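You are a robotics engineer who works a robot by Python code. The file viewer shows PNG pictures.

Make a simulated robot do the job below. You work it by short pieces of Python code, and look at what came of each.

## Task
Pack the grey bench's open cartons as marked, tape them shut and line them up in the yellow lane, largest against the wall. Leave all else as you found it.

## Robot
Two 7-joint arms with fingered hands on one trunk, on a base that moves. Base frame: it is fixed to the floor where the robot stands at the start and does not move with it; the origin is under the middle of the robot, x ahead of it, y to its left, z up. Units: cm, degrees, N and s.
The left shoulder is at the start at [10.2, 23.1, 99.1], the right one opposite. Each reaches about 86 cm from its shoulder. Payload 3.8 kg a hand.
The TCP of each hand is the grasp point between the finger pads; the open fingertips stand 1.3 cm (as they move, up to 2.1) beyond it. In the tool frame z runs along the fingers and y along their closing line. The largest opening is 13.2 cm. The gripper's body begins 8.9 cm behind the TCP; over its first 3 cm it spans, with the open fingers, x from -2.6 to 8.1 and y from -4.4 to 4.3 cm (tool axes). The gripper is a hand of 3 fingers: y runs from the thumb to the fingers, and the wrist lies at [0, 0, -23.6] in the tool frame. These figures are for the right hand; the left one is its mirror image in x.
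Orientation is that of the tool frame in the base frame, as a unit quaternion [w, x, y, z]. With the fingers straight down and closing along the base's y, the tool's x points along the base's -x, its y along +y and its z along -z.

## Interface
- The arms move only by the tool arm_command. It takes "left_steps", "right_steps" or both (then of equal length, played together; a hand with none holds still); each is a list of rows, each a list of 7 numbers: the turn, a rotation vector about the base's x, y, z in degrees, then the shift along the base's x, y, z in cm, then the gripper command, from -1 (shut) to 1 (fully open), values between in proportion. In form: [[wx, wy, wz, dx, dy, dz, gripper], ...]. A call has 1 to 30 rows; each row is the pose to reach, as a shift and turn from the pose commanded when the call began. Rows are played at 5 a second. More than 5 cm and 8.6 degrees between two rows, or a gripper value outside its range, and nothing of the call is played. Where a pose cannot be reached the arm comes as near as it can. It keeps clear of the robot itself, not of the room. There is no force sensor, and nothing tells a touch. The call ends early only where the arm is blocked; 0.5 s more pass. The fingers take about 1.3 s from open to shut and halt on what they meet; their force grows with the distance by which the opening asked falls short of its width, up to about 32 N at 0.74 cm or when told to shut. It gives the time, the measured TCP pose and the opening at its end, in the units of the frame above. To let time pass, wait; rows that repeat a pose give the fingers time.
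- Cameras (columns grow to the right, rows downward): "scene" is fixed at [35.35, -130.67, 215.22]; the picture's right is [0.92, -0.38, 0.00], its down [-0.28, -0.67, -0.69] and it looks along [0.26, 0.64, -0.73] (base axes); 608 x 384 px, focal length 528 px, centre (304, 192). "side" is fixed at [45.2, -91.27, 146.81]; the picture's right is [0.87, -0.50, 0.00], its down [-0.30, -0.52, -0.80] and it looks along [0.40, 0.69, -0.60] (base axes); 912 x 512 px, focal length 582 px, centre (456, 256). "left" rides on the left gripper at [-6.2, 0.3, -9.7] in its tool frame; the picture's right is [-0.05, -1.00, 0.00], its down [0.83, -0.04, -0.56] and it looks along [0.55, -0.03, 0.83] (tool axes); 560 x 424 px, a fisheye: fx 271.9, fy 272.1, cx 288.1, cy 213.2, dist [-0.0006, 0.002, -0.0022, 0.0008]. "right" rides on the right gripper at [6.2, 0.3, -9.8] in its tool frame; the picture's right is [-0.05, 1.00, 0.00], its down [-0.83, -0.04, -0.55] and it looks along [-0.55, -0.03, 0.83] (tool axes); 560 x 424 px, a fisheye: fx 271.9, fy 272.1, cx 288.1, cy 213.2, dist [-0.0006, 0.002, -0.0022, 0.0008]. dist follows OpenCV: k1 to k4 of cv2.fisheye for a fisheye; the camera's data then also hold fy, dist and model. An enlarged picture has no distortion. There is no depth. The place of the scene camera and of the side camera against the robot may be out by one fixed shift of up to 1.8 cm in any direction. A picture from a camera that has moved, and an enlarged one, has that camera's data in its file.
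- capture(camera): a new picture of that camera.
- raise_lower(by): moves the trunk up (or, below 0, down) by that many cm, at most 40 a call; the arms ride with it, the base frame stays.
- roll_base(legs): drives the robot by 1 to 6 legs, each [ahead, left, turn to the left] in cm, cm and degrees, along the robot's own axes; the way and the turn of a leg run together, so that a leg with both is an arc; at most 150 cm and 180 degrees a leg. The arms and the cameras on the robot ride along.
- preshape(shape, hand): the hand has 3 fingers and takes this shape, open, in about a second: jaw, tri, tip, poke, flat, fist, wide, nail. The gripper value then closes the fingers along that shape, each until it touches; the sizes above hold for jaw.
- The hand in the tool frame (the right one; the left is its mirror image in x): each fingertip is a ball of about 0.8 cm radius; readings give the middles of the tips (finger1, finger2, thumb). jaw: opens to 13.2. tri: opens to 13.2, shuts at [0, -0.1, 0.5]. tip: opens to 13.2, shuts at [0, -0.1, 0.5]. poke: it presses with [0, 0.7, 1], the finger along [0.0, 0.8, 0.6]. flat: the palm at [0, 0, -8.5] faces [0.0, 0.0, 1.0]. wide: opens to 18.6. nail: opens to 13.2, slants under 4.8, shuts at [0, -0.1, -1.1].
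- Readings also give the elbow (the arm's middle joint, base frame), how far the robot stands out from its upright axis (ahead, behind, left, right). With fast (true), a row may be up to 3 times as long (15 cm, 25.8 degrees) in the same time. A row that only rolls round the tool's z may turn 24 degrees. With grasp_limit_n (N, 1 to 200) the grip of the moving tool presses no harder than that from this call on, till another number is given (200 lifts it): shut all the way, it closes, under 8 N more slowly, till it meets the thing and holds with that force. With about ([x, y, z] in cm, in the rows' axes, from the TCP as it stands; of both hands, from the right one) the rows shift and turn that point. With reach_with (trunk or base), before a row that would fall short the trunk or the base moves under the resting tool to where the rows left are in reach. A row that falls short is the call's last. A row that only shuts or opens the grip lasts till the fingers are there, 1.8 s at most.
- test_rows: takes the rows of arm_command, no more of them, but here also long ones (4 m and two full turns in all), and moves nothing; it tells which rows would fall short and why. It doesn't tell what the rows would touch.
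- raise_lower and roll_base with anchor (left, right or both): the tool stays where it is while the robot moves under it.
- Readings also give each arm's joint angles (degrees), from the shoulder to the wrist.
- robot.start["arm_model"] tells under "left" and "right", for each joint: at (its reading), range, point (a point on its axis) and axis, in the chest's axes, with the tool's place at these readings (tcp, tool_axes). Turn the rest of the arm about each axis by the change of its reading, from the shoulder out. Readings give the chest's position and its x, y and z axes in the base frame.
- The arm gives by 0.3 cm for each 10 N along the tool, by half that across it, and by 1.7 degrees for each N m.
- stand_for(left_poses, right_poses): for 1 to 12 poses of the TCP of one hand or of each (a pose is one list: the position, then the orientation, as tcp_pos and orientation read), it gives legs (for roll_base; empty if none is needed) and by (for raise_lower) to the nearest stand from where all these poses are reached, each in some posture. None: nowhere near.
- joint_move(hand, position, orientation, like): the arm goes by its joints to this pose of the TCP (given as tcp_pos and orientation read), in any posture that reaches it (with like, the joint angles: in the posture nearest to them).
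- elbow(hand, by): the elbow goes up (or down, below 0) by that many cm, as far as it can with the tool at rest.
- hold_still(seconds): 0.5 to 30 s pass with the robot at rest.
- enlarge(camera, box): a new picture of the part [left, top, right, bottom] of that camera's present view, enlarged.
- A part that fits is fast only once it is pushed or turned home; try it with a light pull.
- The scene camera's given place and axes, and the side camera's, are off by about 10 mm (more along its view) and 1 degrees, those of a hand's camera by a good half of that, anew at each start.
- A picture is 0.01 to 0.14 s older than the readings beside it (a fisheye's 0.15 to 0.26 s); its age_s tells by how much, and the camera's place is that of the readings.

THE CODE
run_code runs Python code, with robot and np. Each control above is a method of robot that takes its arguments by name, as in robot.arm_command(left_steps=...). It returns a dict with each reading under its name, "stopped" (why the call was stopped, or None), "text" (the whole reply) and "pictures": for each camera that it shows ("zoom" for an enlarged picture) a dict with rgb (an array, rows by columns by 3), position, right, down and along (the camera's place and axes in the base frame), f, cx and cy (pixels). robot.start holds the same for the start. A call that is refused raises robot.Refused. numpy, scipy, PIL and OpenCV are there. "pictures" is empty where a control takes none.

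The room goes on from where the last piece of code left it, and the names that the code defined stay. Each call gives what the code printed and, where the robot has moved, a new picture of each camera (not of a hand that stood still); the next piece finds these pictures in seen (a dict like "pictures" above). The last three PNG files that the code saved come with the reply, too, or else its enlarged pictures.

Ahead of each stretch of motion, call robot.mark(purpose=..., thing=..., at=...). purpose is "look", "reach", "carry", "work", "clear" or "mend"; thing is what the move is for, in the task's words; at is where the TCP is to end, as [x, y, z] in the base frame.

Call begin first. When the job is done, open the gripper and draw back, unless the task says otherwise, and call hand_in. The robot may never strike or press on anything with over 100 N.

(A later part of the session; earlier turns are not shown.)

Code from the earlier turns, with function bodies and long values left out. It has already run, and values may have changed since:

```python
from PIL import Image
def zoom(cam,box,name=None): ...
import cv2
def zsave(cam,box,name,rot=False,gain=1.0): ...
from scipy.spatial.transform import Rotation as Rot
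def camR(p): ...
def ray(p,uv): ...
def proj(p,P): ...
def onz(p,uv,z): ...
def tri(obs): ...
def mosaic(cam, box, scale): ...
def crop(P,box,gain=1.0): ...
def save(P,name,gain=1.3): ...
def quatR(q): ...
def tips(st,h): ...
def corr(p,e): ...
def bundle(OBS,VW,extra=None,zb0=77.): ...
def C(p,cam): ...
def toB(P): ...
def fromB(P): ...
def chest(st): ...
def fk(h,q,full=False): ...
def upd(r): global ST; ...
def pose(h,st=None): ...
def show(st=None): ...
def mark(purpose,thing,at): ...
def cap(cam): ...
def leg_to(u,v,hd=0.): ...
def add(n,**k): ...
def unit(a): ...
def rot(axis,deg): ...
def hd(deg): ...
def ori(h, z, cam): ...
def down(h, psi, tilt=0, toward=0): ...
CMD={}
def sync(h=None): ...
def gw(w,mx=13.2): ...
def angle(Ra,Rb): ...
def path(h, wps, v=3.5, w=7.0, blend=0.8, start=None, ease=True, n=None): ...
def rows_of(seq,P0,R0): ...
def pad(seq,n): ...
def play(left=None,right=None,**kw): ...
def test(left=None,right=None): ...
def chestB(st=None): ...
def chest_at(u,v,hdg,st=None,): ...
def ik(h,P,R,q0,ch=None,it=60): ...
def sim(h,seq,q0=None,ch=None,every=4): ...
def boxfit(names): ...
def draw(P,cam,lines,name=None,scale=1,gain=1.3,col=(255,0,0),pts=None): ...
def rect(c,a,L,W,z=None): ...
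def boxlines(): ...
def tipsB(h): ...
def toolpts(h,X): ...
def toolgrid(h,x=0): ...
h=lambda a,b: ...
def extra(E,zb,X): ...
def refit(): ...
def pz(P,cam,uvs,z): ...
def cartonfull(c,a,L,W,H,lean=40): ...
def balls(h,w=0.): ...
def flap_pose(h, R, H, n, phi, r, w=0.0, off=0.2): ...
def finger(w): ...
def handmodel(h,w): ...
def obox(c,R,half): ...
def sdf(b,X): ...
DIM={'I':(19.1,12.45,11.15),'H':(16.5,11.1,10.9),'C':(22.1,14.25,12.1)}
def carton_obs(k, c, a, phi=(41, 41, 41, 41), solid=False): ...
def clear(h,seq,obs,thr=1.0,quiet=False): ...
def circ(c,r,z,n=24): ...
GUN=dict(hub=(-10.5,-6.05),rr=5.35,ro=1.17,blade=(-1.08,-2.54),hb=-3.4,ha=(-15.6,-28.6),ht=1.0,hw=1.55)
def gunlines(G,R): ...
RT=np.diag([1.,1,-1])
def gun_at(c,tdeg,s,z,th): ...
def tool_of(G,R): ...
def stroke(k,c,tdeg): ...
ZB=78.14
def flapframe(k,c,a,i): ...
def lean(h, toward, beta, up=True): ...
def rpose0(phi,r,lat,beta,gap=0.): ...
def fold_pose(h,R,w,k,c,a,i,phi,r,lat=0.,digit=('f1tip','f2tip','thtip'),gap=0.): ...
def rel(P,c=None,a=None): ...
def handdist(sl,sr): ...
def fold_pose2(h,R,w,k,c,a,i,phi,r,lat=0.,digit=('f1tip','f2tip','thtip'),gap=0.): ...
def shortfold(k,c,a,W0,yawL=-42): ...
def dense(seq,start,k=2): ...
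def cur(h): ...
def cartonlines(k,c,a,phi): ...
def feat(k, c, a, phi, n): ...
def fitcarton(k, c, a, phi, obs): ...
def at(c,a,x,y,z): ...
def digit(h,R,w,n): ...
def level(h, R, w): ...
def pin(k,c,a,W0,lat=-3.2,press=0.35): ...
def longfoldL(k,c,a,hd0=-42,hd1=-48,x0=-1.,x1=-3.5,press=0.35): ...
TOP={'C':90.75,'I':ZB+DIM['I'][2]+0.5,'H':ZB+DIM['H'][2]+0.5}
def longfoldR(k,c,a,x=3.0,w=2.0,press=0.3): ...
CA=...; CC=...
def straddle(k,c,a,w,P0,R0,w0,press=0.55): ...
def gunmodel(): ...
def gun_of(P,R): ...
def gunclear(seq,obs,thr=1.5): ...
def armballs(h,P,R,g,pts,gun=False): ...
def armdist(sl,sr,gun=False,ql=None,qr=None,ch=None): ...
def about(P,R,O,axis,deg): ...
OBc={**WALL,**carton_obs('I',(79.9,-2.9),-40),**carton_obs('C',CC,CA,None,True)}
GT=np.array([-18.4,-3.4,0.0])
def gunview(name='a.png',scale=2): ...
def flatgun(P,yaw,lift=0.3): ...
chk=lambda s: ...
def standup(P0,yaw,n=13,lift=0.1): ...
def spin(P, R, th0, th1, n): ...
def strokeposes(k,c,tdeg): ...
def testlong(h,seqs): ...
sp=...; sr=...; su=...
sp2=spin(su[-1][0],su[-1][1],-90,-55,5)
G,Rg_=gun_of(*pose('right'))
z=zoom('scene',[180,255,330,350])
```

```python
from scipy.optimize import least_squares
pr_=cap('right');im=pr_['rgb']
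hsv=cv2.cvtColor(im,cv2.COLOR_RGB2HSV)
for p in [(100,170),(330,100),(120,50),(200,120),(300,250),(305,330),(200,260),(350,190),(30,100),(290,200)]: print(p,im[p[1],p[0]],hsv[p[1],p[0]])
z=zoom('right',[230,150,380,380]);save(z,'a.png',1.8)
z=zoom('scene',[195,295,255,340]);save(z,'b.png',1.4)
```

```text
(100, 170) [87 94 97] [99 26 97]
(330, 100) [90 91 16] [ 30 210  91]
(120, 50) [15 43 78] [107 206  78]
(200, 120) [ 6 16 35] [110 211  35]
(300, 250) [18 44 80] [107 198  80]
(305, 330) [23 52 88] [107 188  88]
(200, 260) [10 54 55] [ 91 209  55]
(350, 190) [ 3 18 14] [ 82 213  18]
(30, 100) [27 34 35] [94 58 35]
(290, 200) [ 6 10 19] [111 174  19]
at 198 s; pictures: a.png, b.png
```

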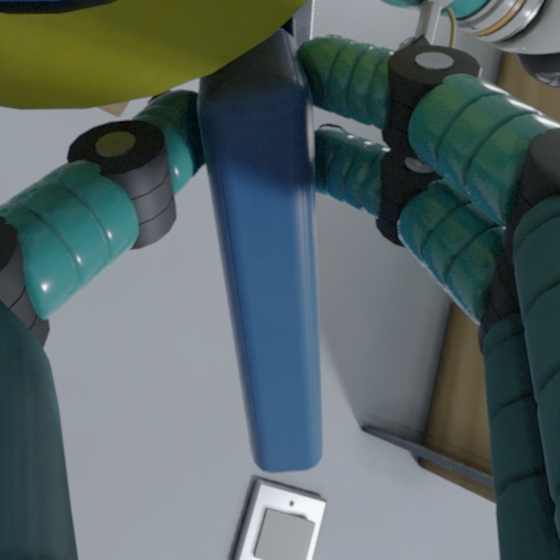

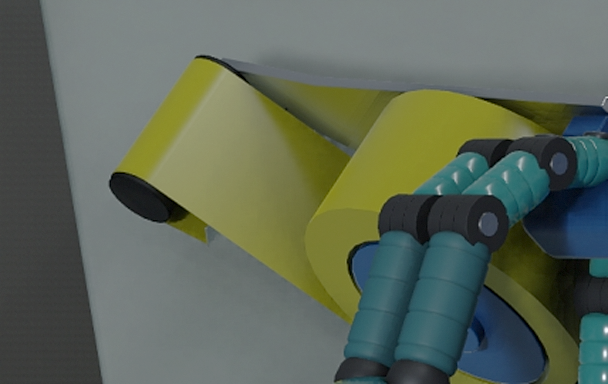

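```python
def gunfeat(p):
    im=p['rgb'];hsv=cv2.cvtColor(cv2.GaussianBlur(im,(3,3),0),cv2.COLOR_RGB2HSV).astype(int)
    m=((hsv[...,0]>20)&(hsv[...,0]<42)&(hsv[...,1]>130)&(hsv[...,2]>22)).astype(np.uint8);m[215:]=0
    m=cv2.morphologyEx(m,cv2.MORPH_OPEN,np.ones((3,3),np.uint8))
    n,lab,st,_=cv2.connectedComponentsWithStats(m);k=1+st[1:,4].argmax()
    cs,_=cv2.findContours((lab==k).astype(np.uint8),cv2.RETR_LIST,cv2.CHAIN_APPROX_NONE);pts=np.vstack(cs)[:,0].astype(float)
    pts=pts[(pts[:,1]>6)&(np.hypot(pts[:,0]-288,pts[:,1]-213)<285)][::4]
    b=((hsv[...,0]>101)&(hsv[...,0]<116)&(hsv[...,1]>115)&(hsv[...,2]>25)).astype(np.uint8);b[:240]=0;b[:,:255]=0;b[:,370:]=0;b[395:]=0
    b=cv2.morphologyEx(b,cv2.MORPH_OPEN,np.ones((5,5),np.uint8))
    n,lab,st,_=cv2.connectedComponentsWithStats(b);k=1+st[1:,4].argmax();ys,xs=np.where(lab==k)
    ye=np.percentile(ys,99.5);mid=[(xs[ys==y].mean(),y) for y in (260,290,int(ye)-12) if (ys==y).any()]
    return pts,np.array(mid),ye
def gunpose(x):   # gun frame in the tool frame; x: turn about tool x,y,z (deg), shift x,y,z
    M=Rot.from_rotvec(np.radians(x[:3])).as_matrix();return M@(-RT.T@GT)+x[3:6],M@RT.T
def gunfit(p=None,name=None,rin=4.0,quiet=False):
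    p=p or cap('right');c=C(p,'right');P,R=pose('right');pts,mid,ye=gunfeat(p)
    o=R.T@(toB(c['position'])-P);D=np.array([R.T@(toB(c['position']+ray(c,uv)[1])-toB(c['position'])) for uv in np.r_[pts,mid,[[mid[-1][0],ye]]]]);n=len(pts)
    def hit(x,D,cc):
        G,Rg=gunpose(x);og=Rg.T@(o-G);Dg=D@Rg;return og+Dg*((cc-og[2])/Dg[:,2])[:,None]
    def res(x):
        X=hit(x,D[:n],2.45);r=np.hypot(X[:,0]-GUN['hub'][0],X[:,1]-GUN['hub'][1])
        e=np.where(r>(x[6]+5.35)/2,r-5.35,r-x[6]);Y=hit(x,D[n:],1.55)
        return np.r_[e/0.05,(Y[:-1,1]-GUN['hb'])/0.03,(Y[-1,0]-GUN['ha'][1])/0.1,x[0]/1.5,x[1]/8,x[2]/15,x[3]/1,x[4]/0.2,x[5]/0.3,(x[6]-rin)/0.2]
    s=least_squares(res,np.r_[np.zeros(6),rin],loss='soft_l1');x=s.x
    G,Rg=gunpose(x)
    if not quiet: print('in grip',np.round(x,2),'roller in tool',np.round(G,2),'rms',round(float(np.median(abs(s.fun[:n]))),2))
    if name:
        im=draw(p,'right',gunlines(P+R@G,R@Rg),None,2)
        for u_,v_ in np.r_[pts,mid]: cv2.circle(im,(int(2*u_),int(2*v_)),2,(0,255,255),-1)
        Image.fromarray(im).save(name)
    return x
xg=gunfit(name='a.png')
P0,R0=cur('right')[:2]
L,W,H=DIM['C'];zr=TOP['C']
def gp(s,z,th,y=0,k='C'): 
    G,Rg=gun_at(CC,CA+180,s,z,th);return (*tool_of(G+hd(CA+90)*y,Rg),-1)
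G,Rg_=gun_of(P0,R0);print('gun now',rel(G))
wp=[(*tool_of(*gun_at((55.5,-50),142,0,83,-15)),-1),gp(-6,85,3,-13.5),gp(-14.5,86.5,3,-10),gp(-14.7,zr-4.5,3,0)]
go=path('right',wp,v=4,w=7)
gunclear(go,OBc,3);clear('right',go,OBc,3);armdist([cur('left')],go,True);test(right=go);
```

```text
in grip [ 1.42 -0.73 -2.78 -0.12 -0.18  0.34  3.76] roller in tool [18.42  2.32  0.65] rms 0.56
gun now [-26.98 -21.33  82.52]
gun {'wall': (2.89, 16, 28), 'bench': (0.39, 0, 31), 'Cbody': (1.48, 12, 0)}
right clearance {}
arms (9.57, 9, 'cam', 'gun')
every row is in reach
right fingertips at the last pose, as now bent (base frame): [[87.7, -52.3, 103.6], [87.6, -52.3, 106.0], [90.3, -54.1, 104.9]]
at 198 s; pictures: scene, side, a.png
```

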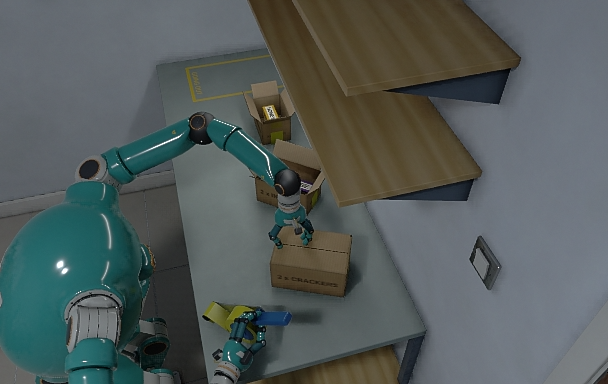

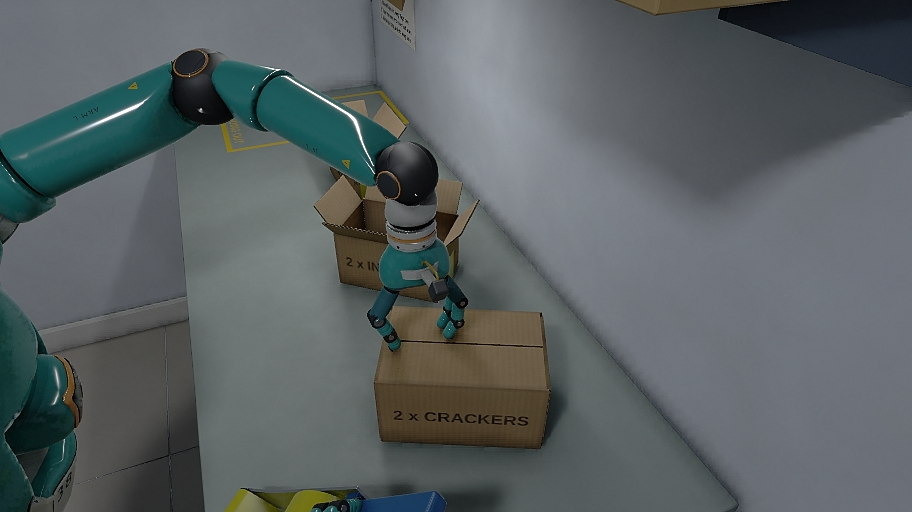

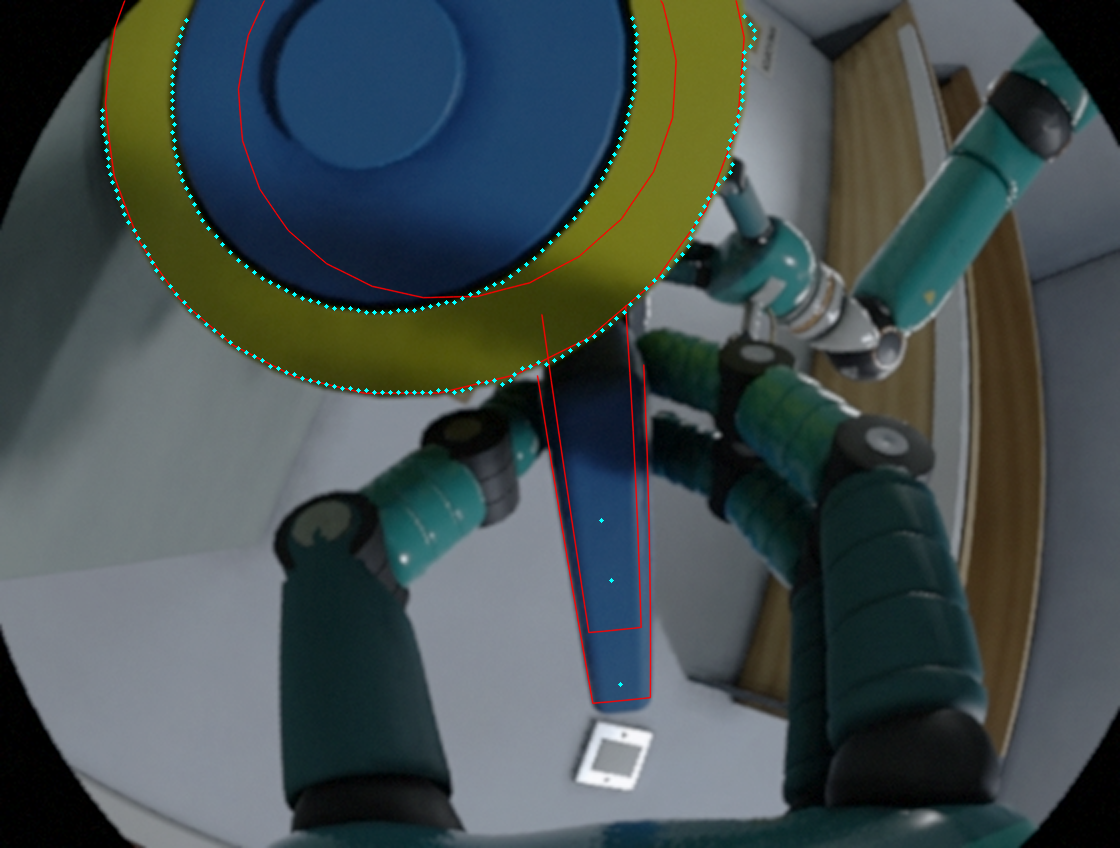

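```python
wp=[(*tool_of(*gun_at((54,-49.5),141,0,84,-15)),-1),gp(-7,85.5,3,-14.2),gp(-15.0,86.5,4,-10.5),gp(-14.7,zr-4.7,3,0)]
go=path('right',wp,v=4,w=7)
gunclear(go,OBc,3)
mark('carry','tape gun',go[-1][0])
ok=play(right=go);show()
xg=gunfit(name='a.png')
def gunnow(x=None):
    x=xg if x is None else x;P,R=pose('right');G,Rg=gunpose(x);return P+R@G,R@Rg
G,Rg_=gunnow();print('roller',rel(G))
ln=gunlines(G,Rg_)+cartonlines('C',CC,CA) if False else gunlines(G,Rg_)
zs=zoom('side',[480,290,680,470]);draw(zs,'side',ln,'b.png',1.3)
zc=zoom('scene',[320,215,420,310]);draw(zc,'scene',ln,'c.png',2);
```

```text
gun {'wall': (2.89, 17, 28), 'bench': (0.43, 0, 31), 'Cbody': (2.17, 13, 0)}
right err [-0.02  0.08  0.25] 0.4 w 1.76
left P [ 73.21 -33.28  92.12] x [-0.02  1.   -0.07] z [ 0.01 -0.07 -1.  ] w 5.7 q [132.2, 36.3, -100.3, 70.1, -62.6, 75.1, -123.0] elb [ 54.11  -8.45 119.96]
right P [ 93.99 -43.31 104.85] x [ 0.04 -0.02 -1.  ] z [0.43 0.9  0.  ] w 1.76 q [96.6, 42.9, -47.0, 34.7, -24.1, 54.9, 0.5] elb [ 53.92 -66.91 104.57]
base [ 14.98 -33.18] 0.15 chest [ 18.9  -33.26 108.83] [0.8985, -0.0996, -0.4274] trunk [-38.7, 9.5] t 202.6 out [82.9, 28.0, 32.2, 40.3]
in grip [ 0.15 -1.52  1.53 -0.16 -0.28  0.15  3.8 ] roller in tool [18.14  3.61  0.65] rms 0.27
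roller [14.34  0.8  86.57]
at 203 s; pictures: scene, right, side, a.png, b.png, c.png
```

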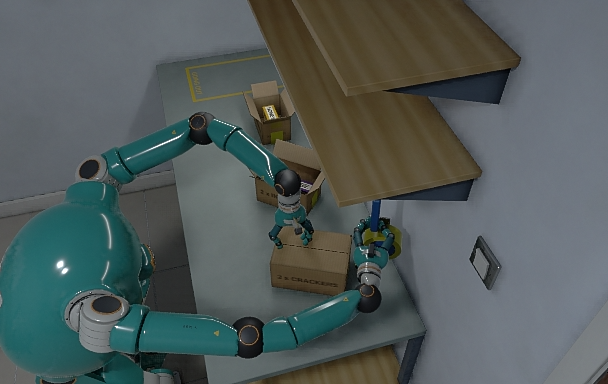

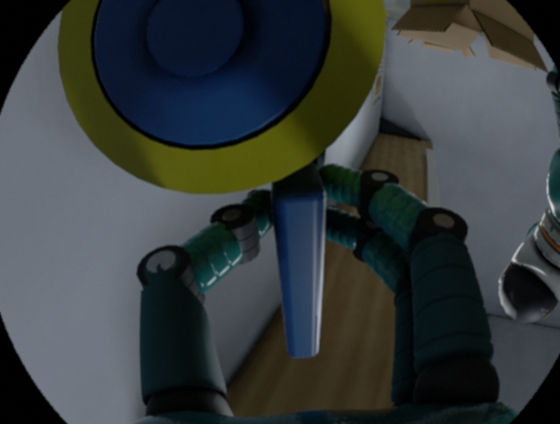

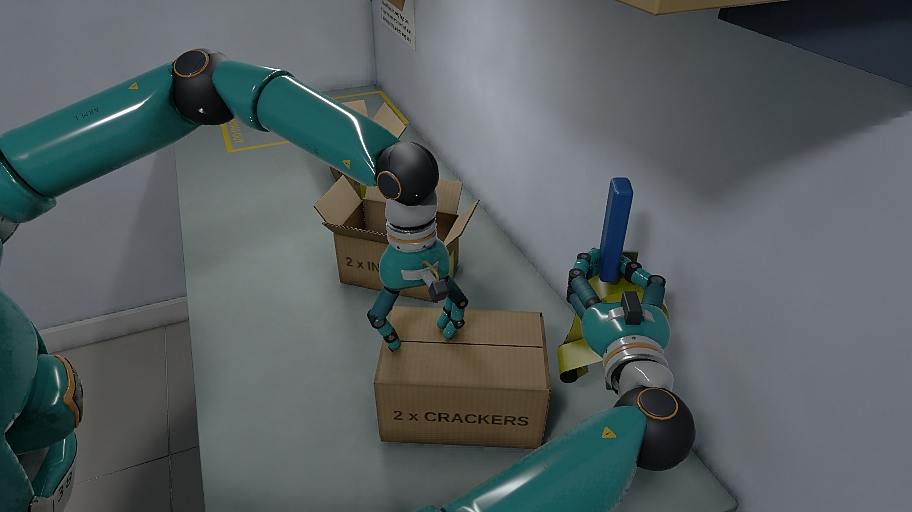

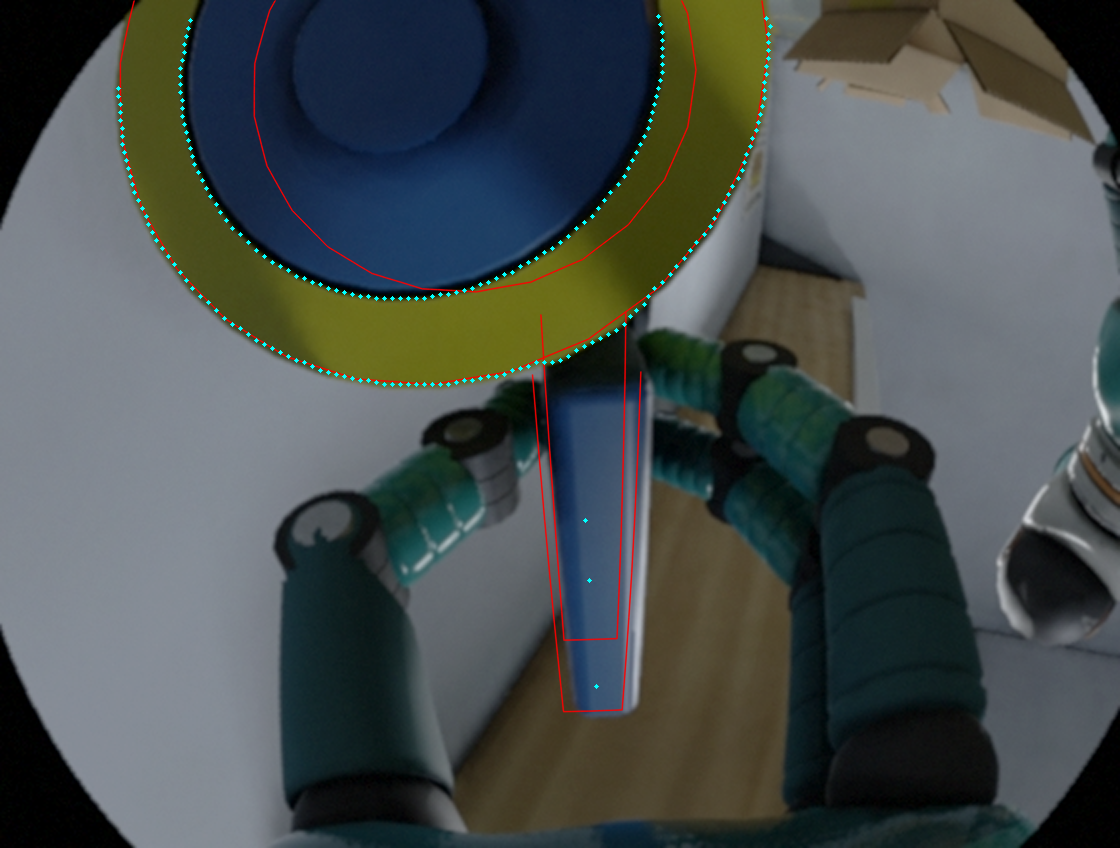

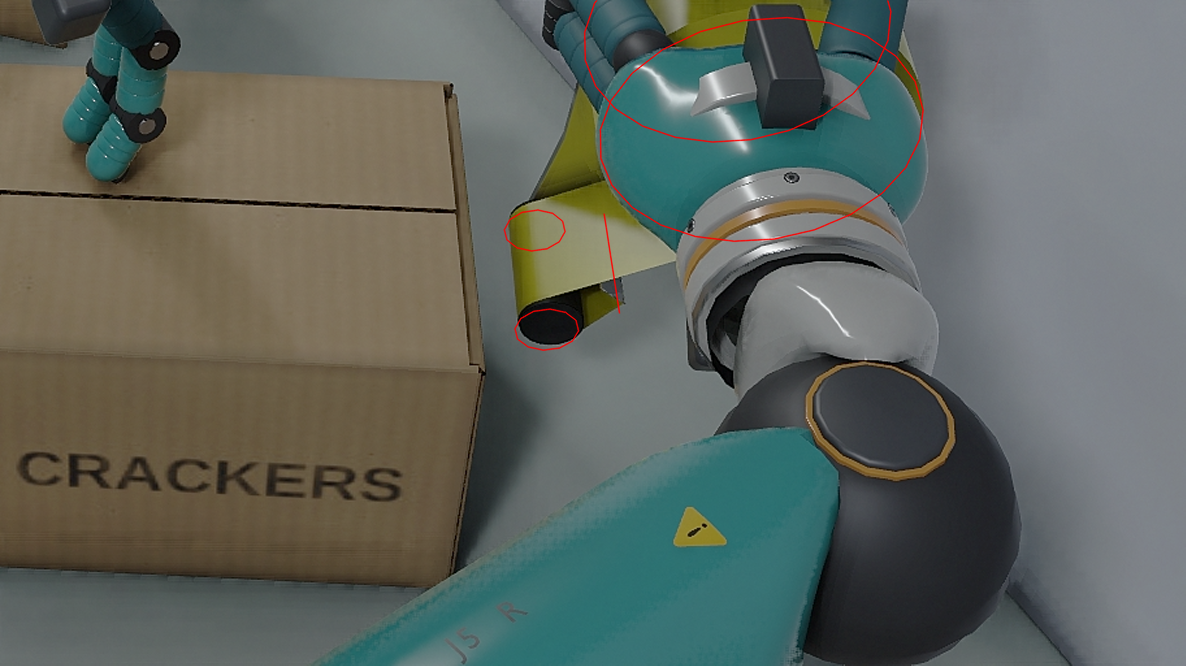

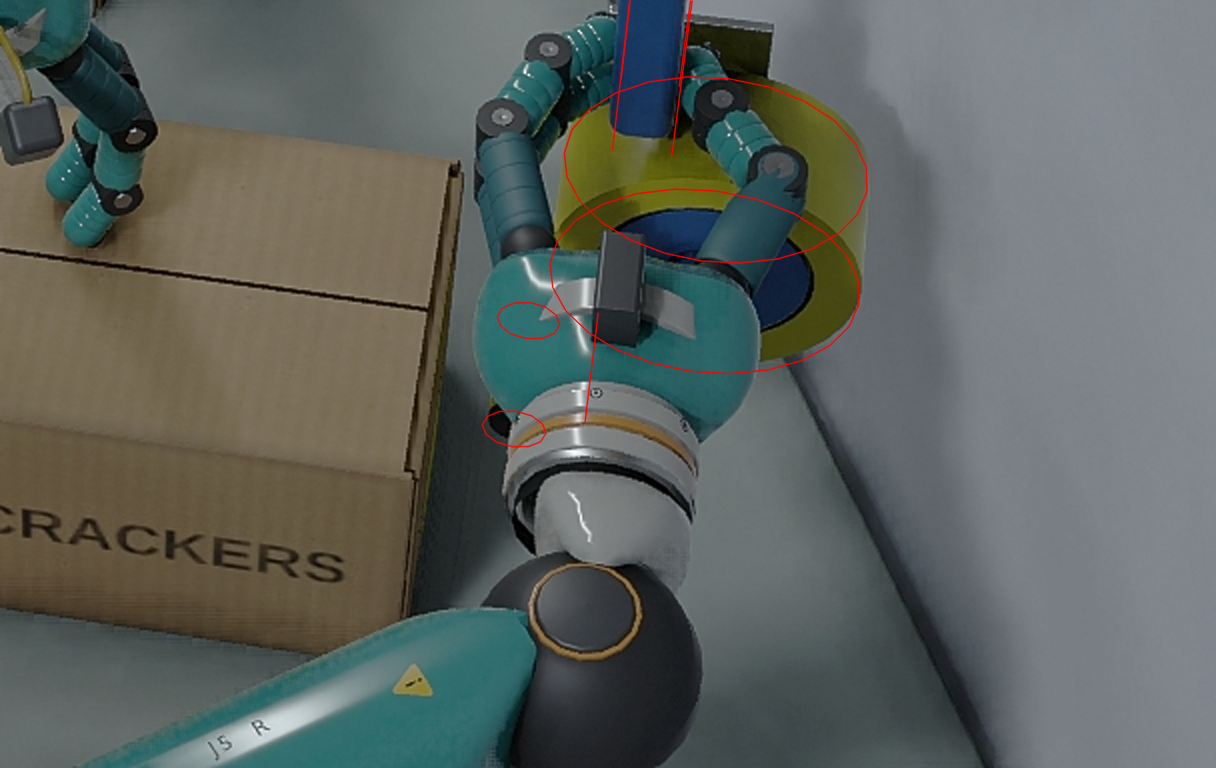

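```python
def gunfit(p=None,name=None,rin=3.8,quiet=False):
    p=p or cap('right');c=C(p,'right');P,R=pose('right');pts,mid,ye=gunfeat(p)
    o=R.T@(toB(c['position'])-P);D=np.array([R.T@(toB(c['position']+ray(c,uv)[1])-toB(c['position'])) for uv in np.r_[pts,mid,[[mid[-1][0],ye]]]]);n=len(pts)
    def hit(x,D,cc):
        G,Rg=gunpose(x);og=Rg.T@(o-G);Dg=D@Rg;return og+Dg*((cc-og[2])/Dg[:,2])[:,None]
    def res(x):
        X=hit(x,D[:n],2.45);r=np.hypot(X[:,0]-GUN['hub'][0],X[:,1]-GUN['hub'][1])
        e=np.where(r>(x[6]+5.35)/2,r-5.35,r-x[6]);Y=hit(x,D[n:],1.55)
        return np.r_[e/0.05,(Y[:-1,1]-GUN['hb'])/0.3,(Y[-1,0]-GUN['ha'][1])/0.1,x[0]/1.5,x[1]/8,x[2]/15,x[3]/1,(x[4]+0.12)/0.03,x[5]/0.3,(x[6]-rin)/0.2]
    s=least_squares(res,np.r_[np.zeros(6),rin],loss='soft_l1');x=s.x
    G,Rg=gunpose(x)
    if not quiet: print('in grip',np.round(x,2),'roller in tool',np.round(G,2),'rms',round(float(np.median(abs(s.fun[:n]))),2))
    if name:
        im=draw(p,'right',gunlines(P+R@G,R@Rg),None,2)
        for u_,v_ in np.r_[pts,mid]: cv2.circle(im,(int(2*u_),int(2*v_)),2,(0,255,255),-1)
        Image.fromarray(im).save(name)
    return x
xg=gunfit();G,Rg_=gunnow();print(rel(G))
def closedlines(k,c,a):
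    L,W,H=DIM[k];z=TOP[k];q=[(-1,-1),(1,-1),(1,1),(-1,1),(-1,-1)]
    return [[at(c,a,i*L/2,j*W/2,zz) for i,j in q] for zz in (ZB,z)]+[[at(c,a,i*L/2,j*W/2,ZB),at(c,a,i*L/2,j*W/2,z)] for i,j in q[:4]]+[[at(c,a,-L/2,0,z),at(c,a,L/2,0,z)]]
zs=zoom('side',[360,280,620,470]);draw(zs,'side',gunlines(G,Rg_)+closedlines('C',CC,CA),'a.png',1.5)
zc=zoom('scene',[260,220,400,310]);draw(zc,'scene',gunlines(G,Rg_)+closedlines('C',CC,CA),'b.png',2);
```

```text
in grip [ 0.09 -1.61  0.46 -0.11 -0.13  0.13  3.8 ] roller in tool [18.25  3.42  0.66] rms 0.28
[14.54  0.81 86.46]
at 203 s; pictures: a.png, b.png
```

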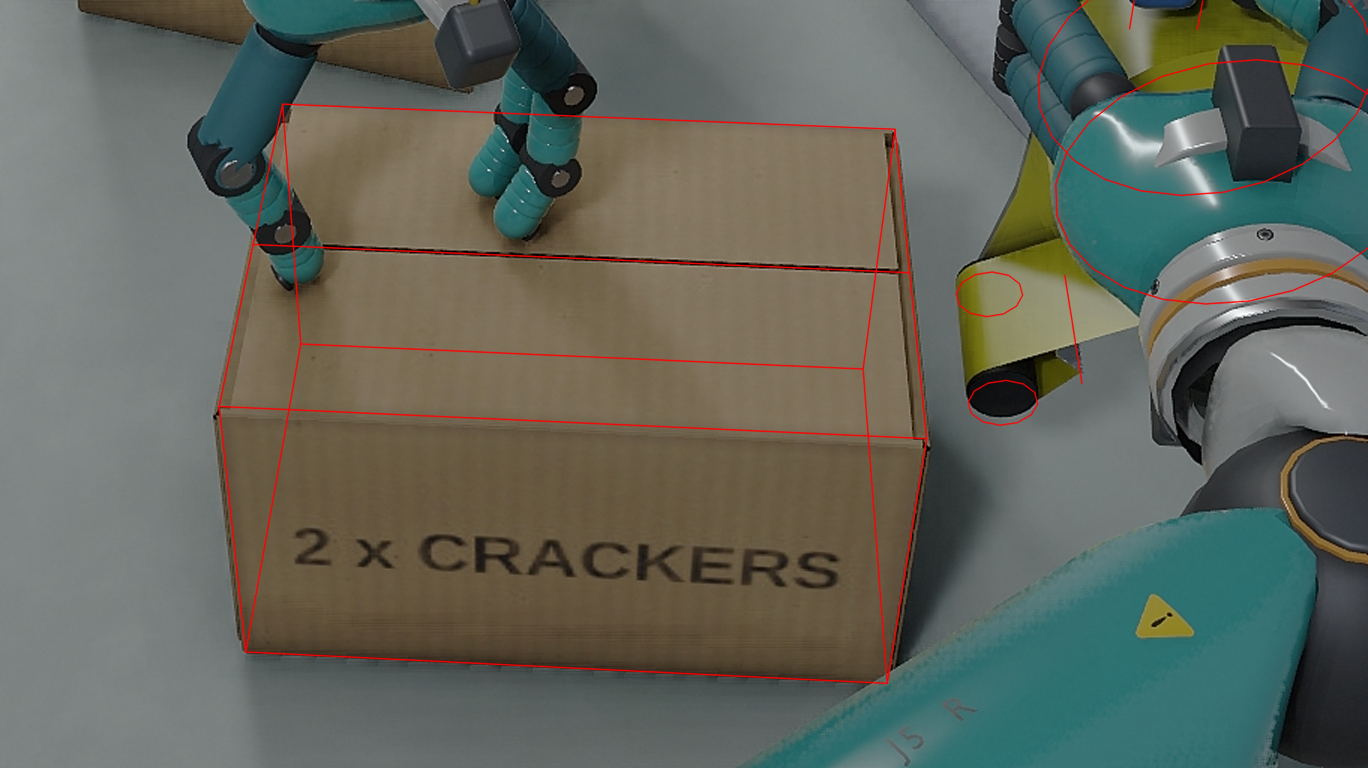

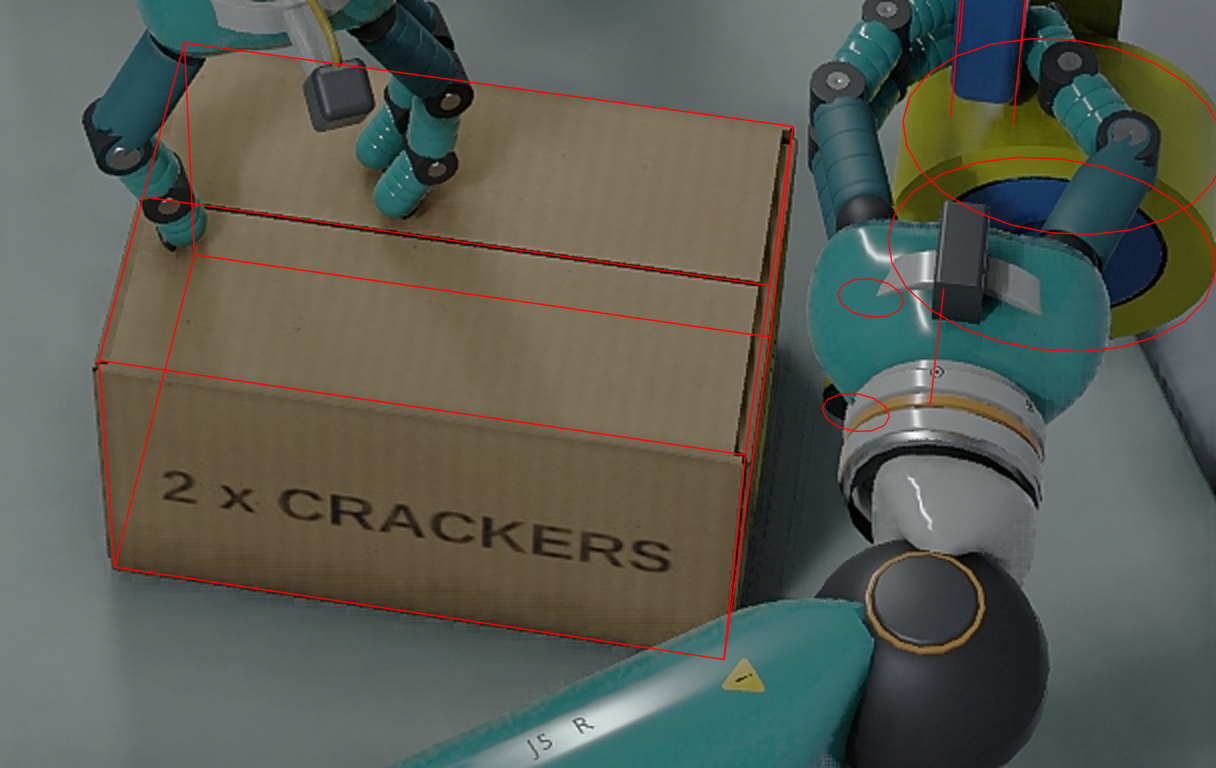

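```python
RG=np.array([18.15,3.42,0.75])
def gq(x,z,th,y=0):
    G,Rg=gun_at(CC,CA+180,-x,z,th);R=Rg@RT;return G+hd(CA+90)*y-R@RG,R,-1
xw=L/2+1.17
s1=path('right',[gq(xw+0.6,zr-5.2,0),gq(xw-1.6,zr-5.2,0)],v=1.0,w=3,blend=0.4)
s2=path('right',[gq(xw-1.6,zr-2.0,0)],v=0.8,start=s1[-1])
mark('work','tape on the crackers carton',s2[-1][0])
ok=play(right=s1+s2)
xg=gunfit();G,Rg_=gunnow();print(rel(G))
zs=zoom('side',[500,310,620,410]);draw(zs,'side',gunlines(G,Rg_)[1:4:2]+closedlines('C',CC,CA),'a.png',1.5)
zc=zoom('scene',[325,225,385,295]);save(zc,'b.png')
```

```text
right err [-0.01  0.1   0.  ] 0.6 w 1.83
in grip [-0.44 -0.87 -4.94 -0.06 -0.13  0.05  3.81] roller in tool [18.56  1.67  0.31] rms 0.33
[12.5  -0.4  88.33]
at 206 s; pictures: scene, right, side, a.png, b.png
```

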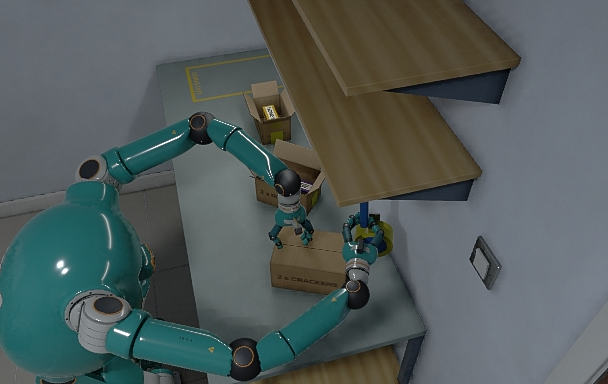

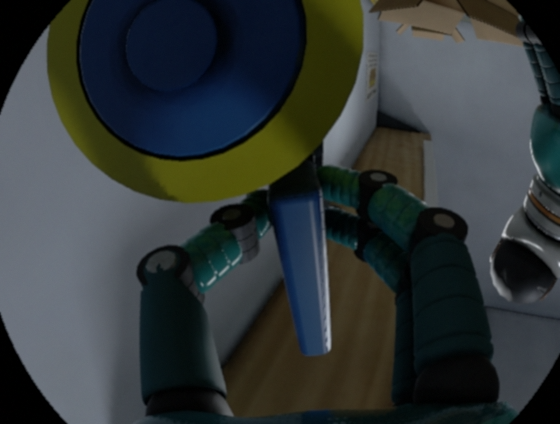

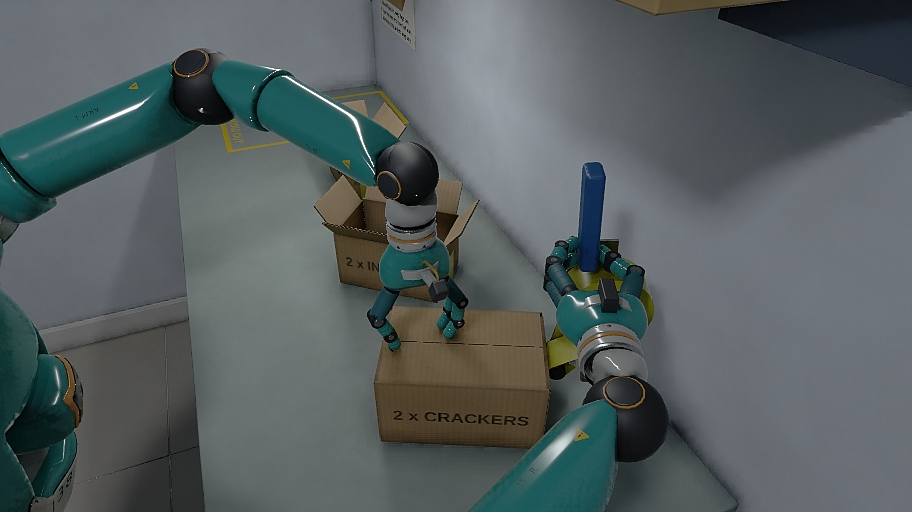

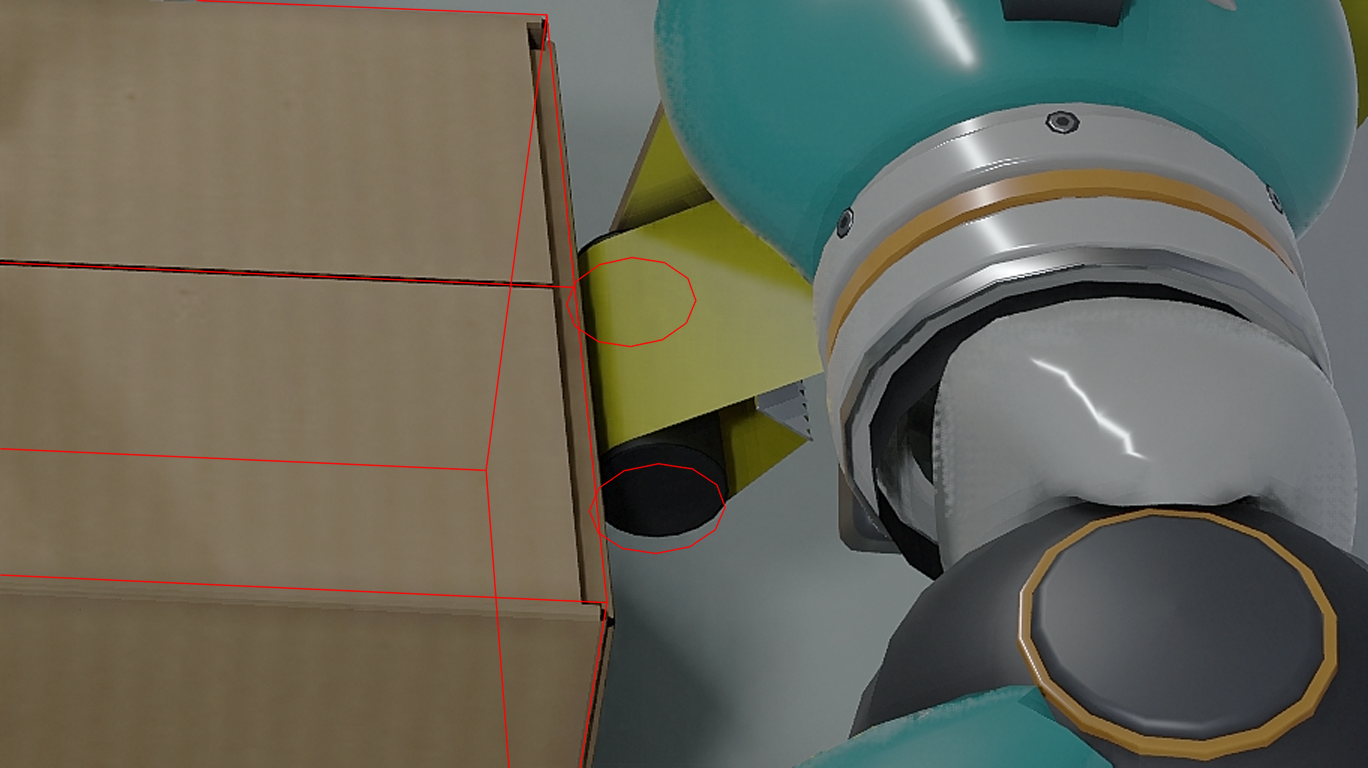

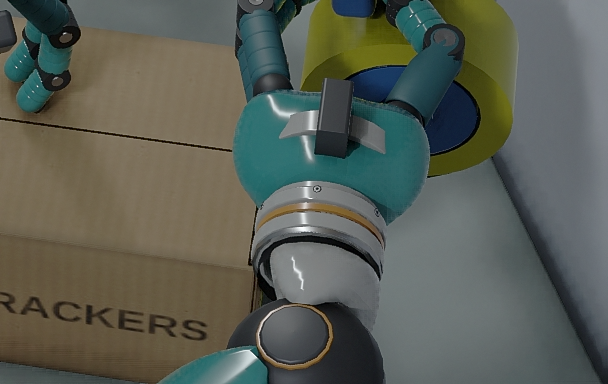

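```python
s=path('right',[gq(xw+2.0,zr-2.0,0)],v=1.2)
mark('work','tape on the crackers carton',s[-1][0])
ok=play(right=s)
xg=gunfit();G,Rg_=gunnow();print(rel(G))
zs=zoom('side',[510,320,610,400]);save(zs,'a.png',1.6)
zc=zoom('scene',[325,225,385,295]);save(zc,'b.png',1.6)
```

```text
right err [-0.17  0.05  0.06] 0.2 w 1.83
in grip [-0.59 -1.23 -0.77 -0.09 -0.13  0.16  3.81] roller in tool [18.35  3.02  0.53] rms 0.3
[14.4  -0.29 88.61]
at 207 s; pictures: scene, right, side, a.png, b.png
```

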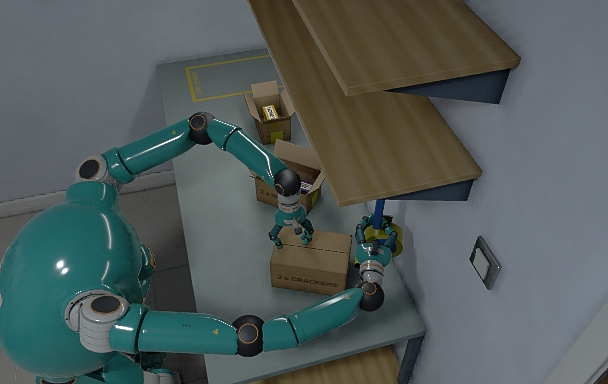

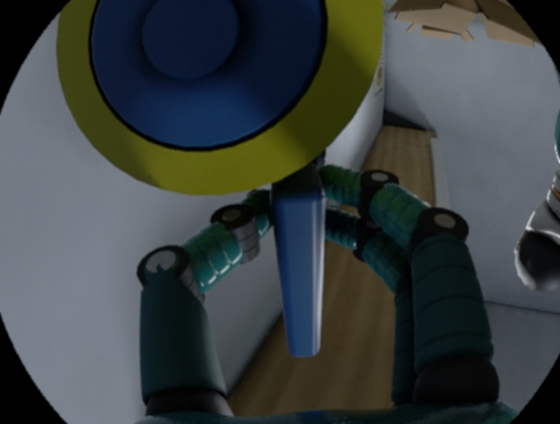

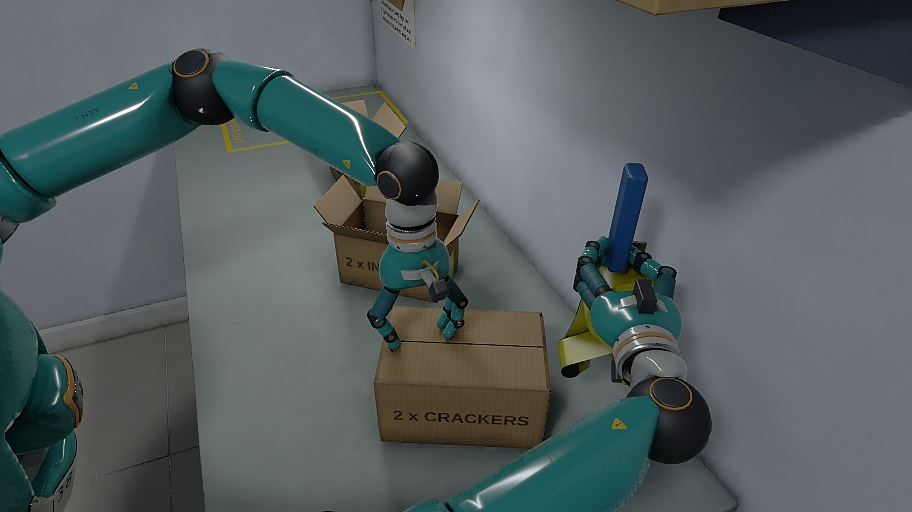

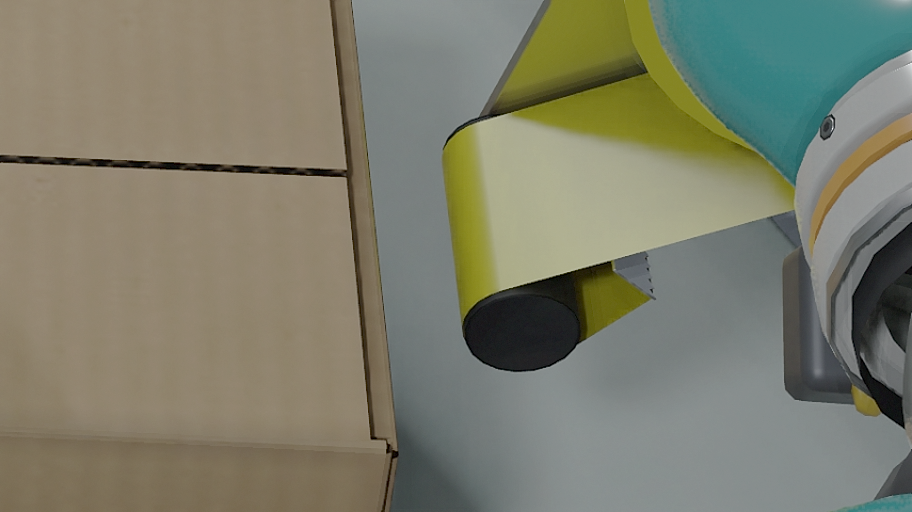

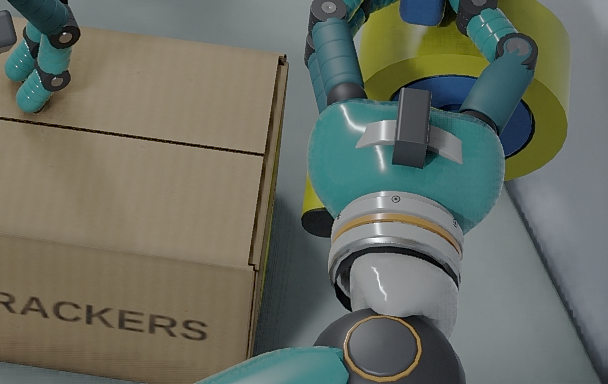

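```python
RG=np.array([18.2,3.25,0.7])
def gz(x,z,th,tw=0,y=0):
    P,_,g=gq(x,z,th,y);return P,gq(x,z,th-tw,y)[1],-1
xw=L/2+1.17+0.2
s1=path('right',[gz(xw+1.0,zr-5.2,0),gz(xw,zr-5.2,0,2)],v=1.5,w=3,blend=0.4)
s2=path('right',[gz(xw,zr-5.2,0,18)],w=3,start=s1[-1])
test(right=s1+s2)
mark('work','tape on the crackers carton',s2[-1][0])
ok=play(right=s1+s2)
xg=gunfit(name='c.png');G,Rg_=gunnow();print(rel(G))
P,R=pose('right');print('give',np.degrees(Rot.from_matrix(CMD['right'][1].T@R).as_rotvec()))
zs=zoom('side',[510,320,610,400]);save(zs,'a.png',1.6)
zc=zoom('scene',[325,225,385,295]);save(zc,'b.png',1.6)
```

```text
every row is in reach
right fingertips at the last pose, as now bent (base frame): [[85.7, -52.1, 103.1], [86.3, -52.5, 105.4], [88.6, -53.9, 103.3]]
right err [ 0.14 -0.22 -0.02] 1.7 w 1.84
in grip [ -1.4   -0.68 -14.71  -0.14  -0.12   0.28   3.79] roller in tool [18.52 -1.51  0.48] rms 0.43
[12.13 -0.28 85.53]
give [ 0.16 -0.26 -1.67]
at 210 s; pictures: scene, right, side, c.png, a.png, b.png
```

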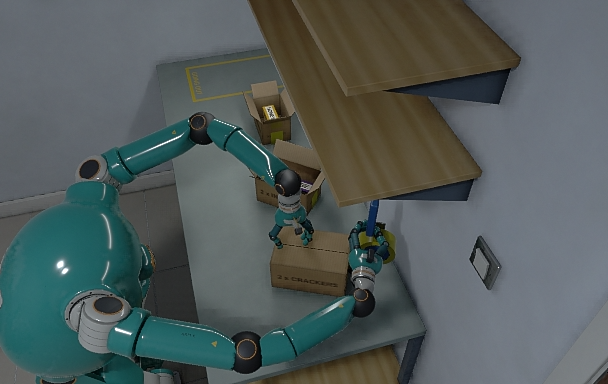

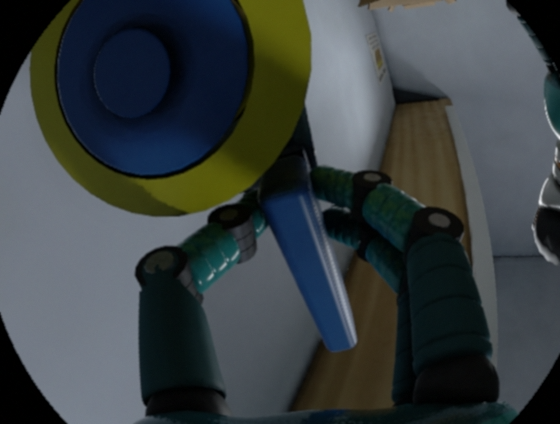

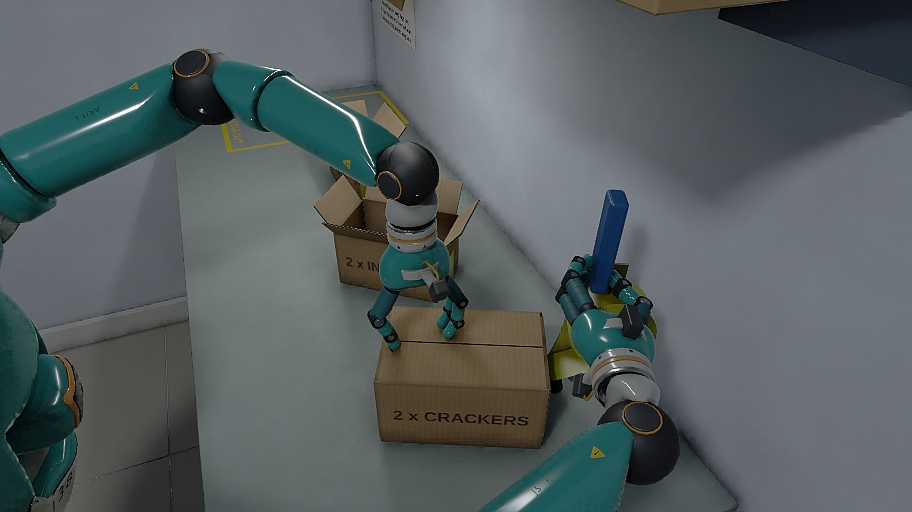

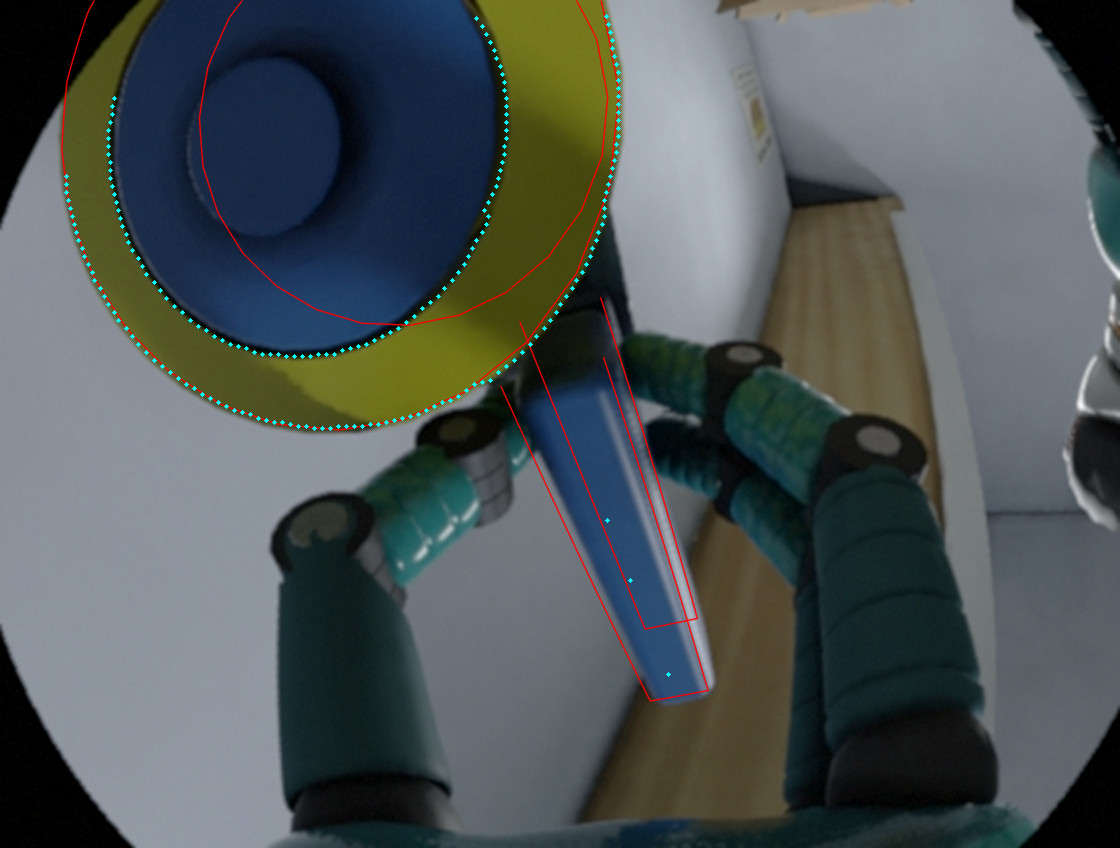

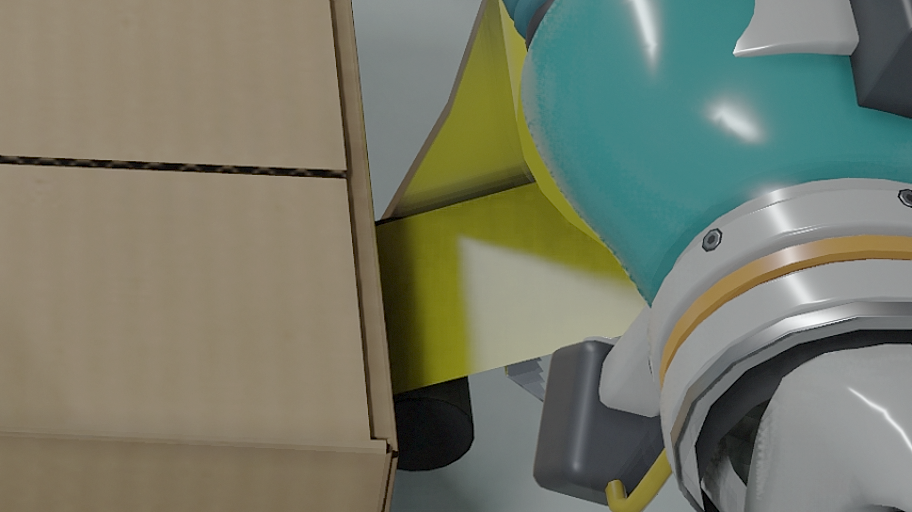

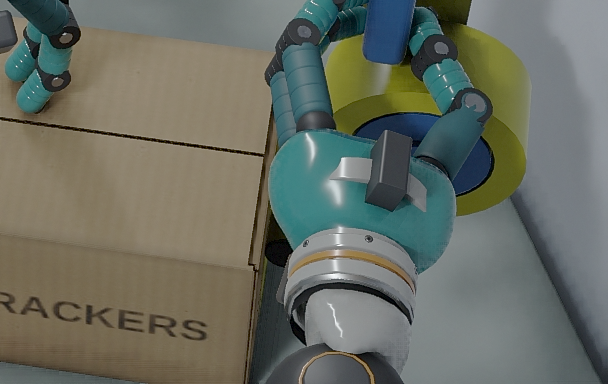

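```python
def over_edge(k,tw0=18,press=0.4,y=0):
    L,W,H=DIM[k];zr=TOP[k];S=[]
    for al in (0,18,36,54,72,90):
        r=np.radians(al);S.append(gz(L/2+0.2+1.17*np.cos(r)-0.5*np.sin(r),zr-0.45+(1.62-press)*np.sin(r),0,tw0*np.cos(r),y))
    return S
oe=over_edge('C',y=0.1)
s1=path('right',[oe[0]],v=1.0,ease=True)
s2=path('right',[gz(4.5,zr+1.17-0.4,0,0,0.1)],v=1.2,start=oe[-1])
S=s1+oe[1:]+s2
armdist([cur('left')],S,True)
mark('work','tape on the crackers carton',S[-1][0])
ok=play(right=S)
xg=gunfit();G,Rg_=gunnow();print(rel(G))
P,R=pose('right');print('give',np.degrees(Rot.from_matrix(CMD['right'][1].T@R).as_rotvec()))
zs=zoom('side',[440,280,620,420]);draw(zs,'side',closedlines('C',CC,CA),'a.png',1.3)
zc=zoom('scene',[300,215,380,295]);save(zc,'b.png',1.6);save(cap('left'),'c.png')
```

```text
arms (3.36, 18, 'f1dip', 'gun')
right err [-0.15  0.02  0.49] 0.5 w 1.83
in grip [-0.46  0.14 -5.08 -0.04 -0.12  0.19  3.8 ] roller in tool [18.59  1.63  0.12] rms 0.25
[ 6.05 -0.39 91.61]
give [-0.01 -0.43 -0.24]
at 214 s; pictures: scene, right, side, a.png, b.png, c.png
```

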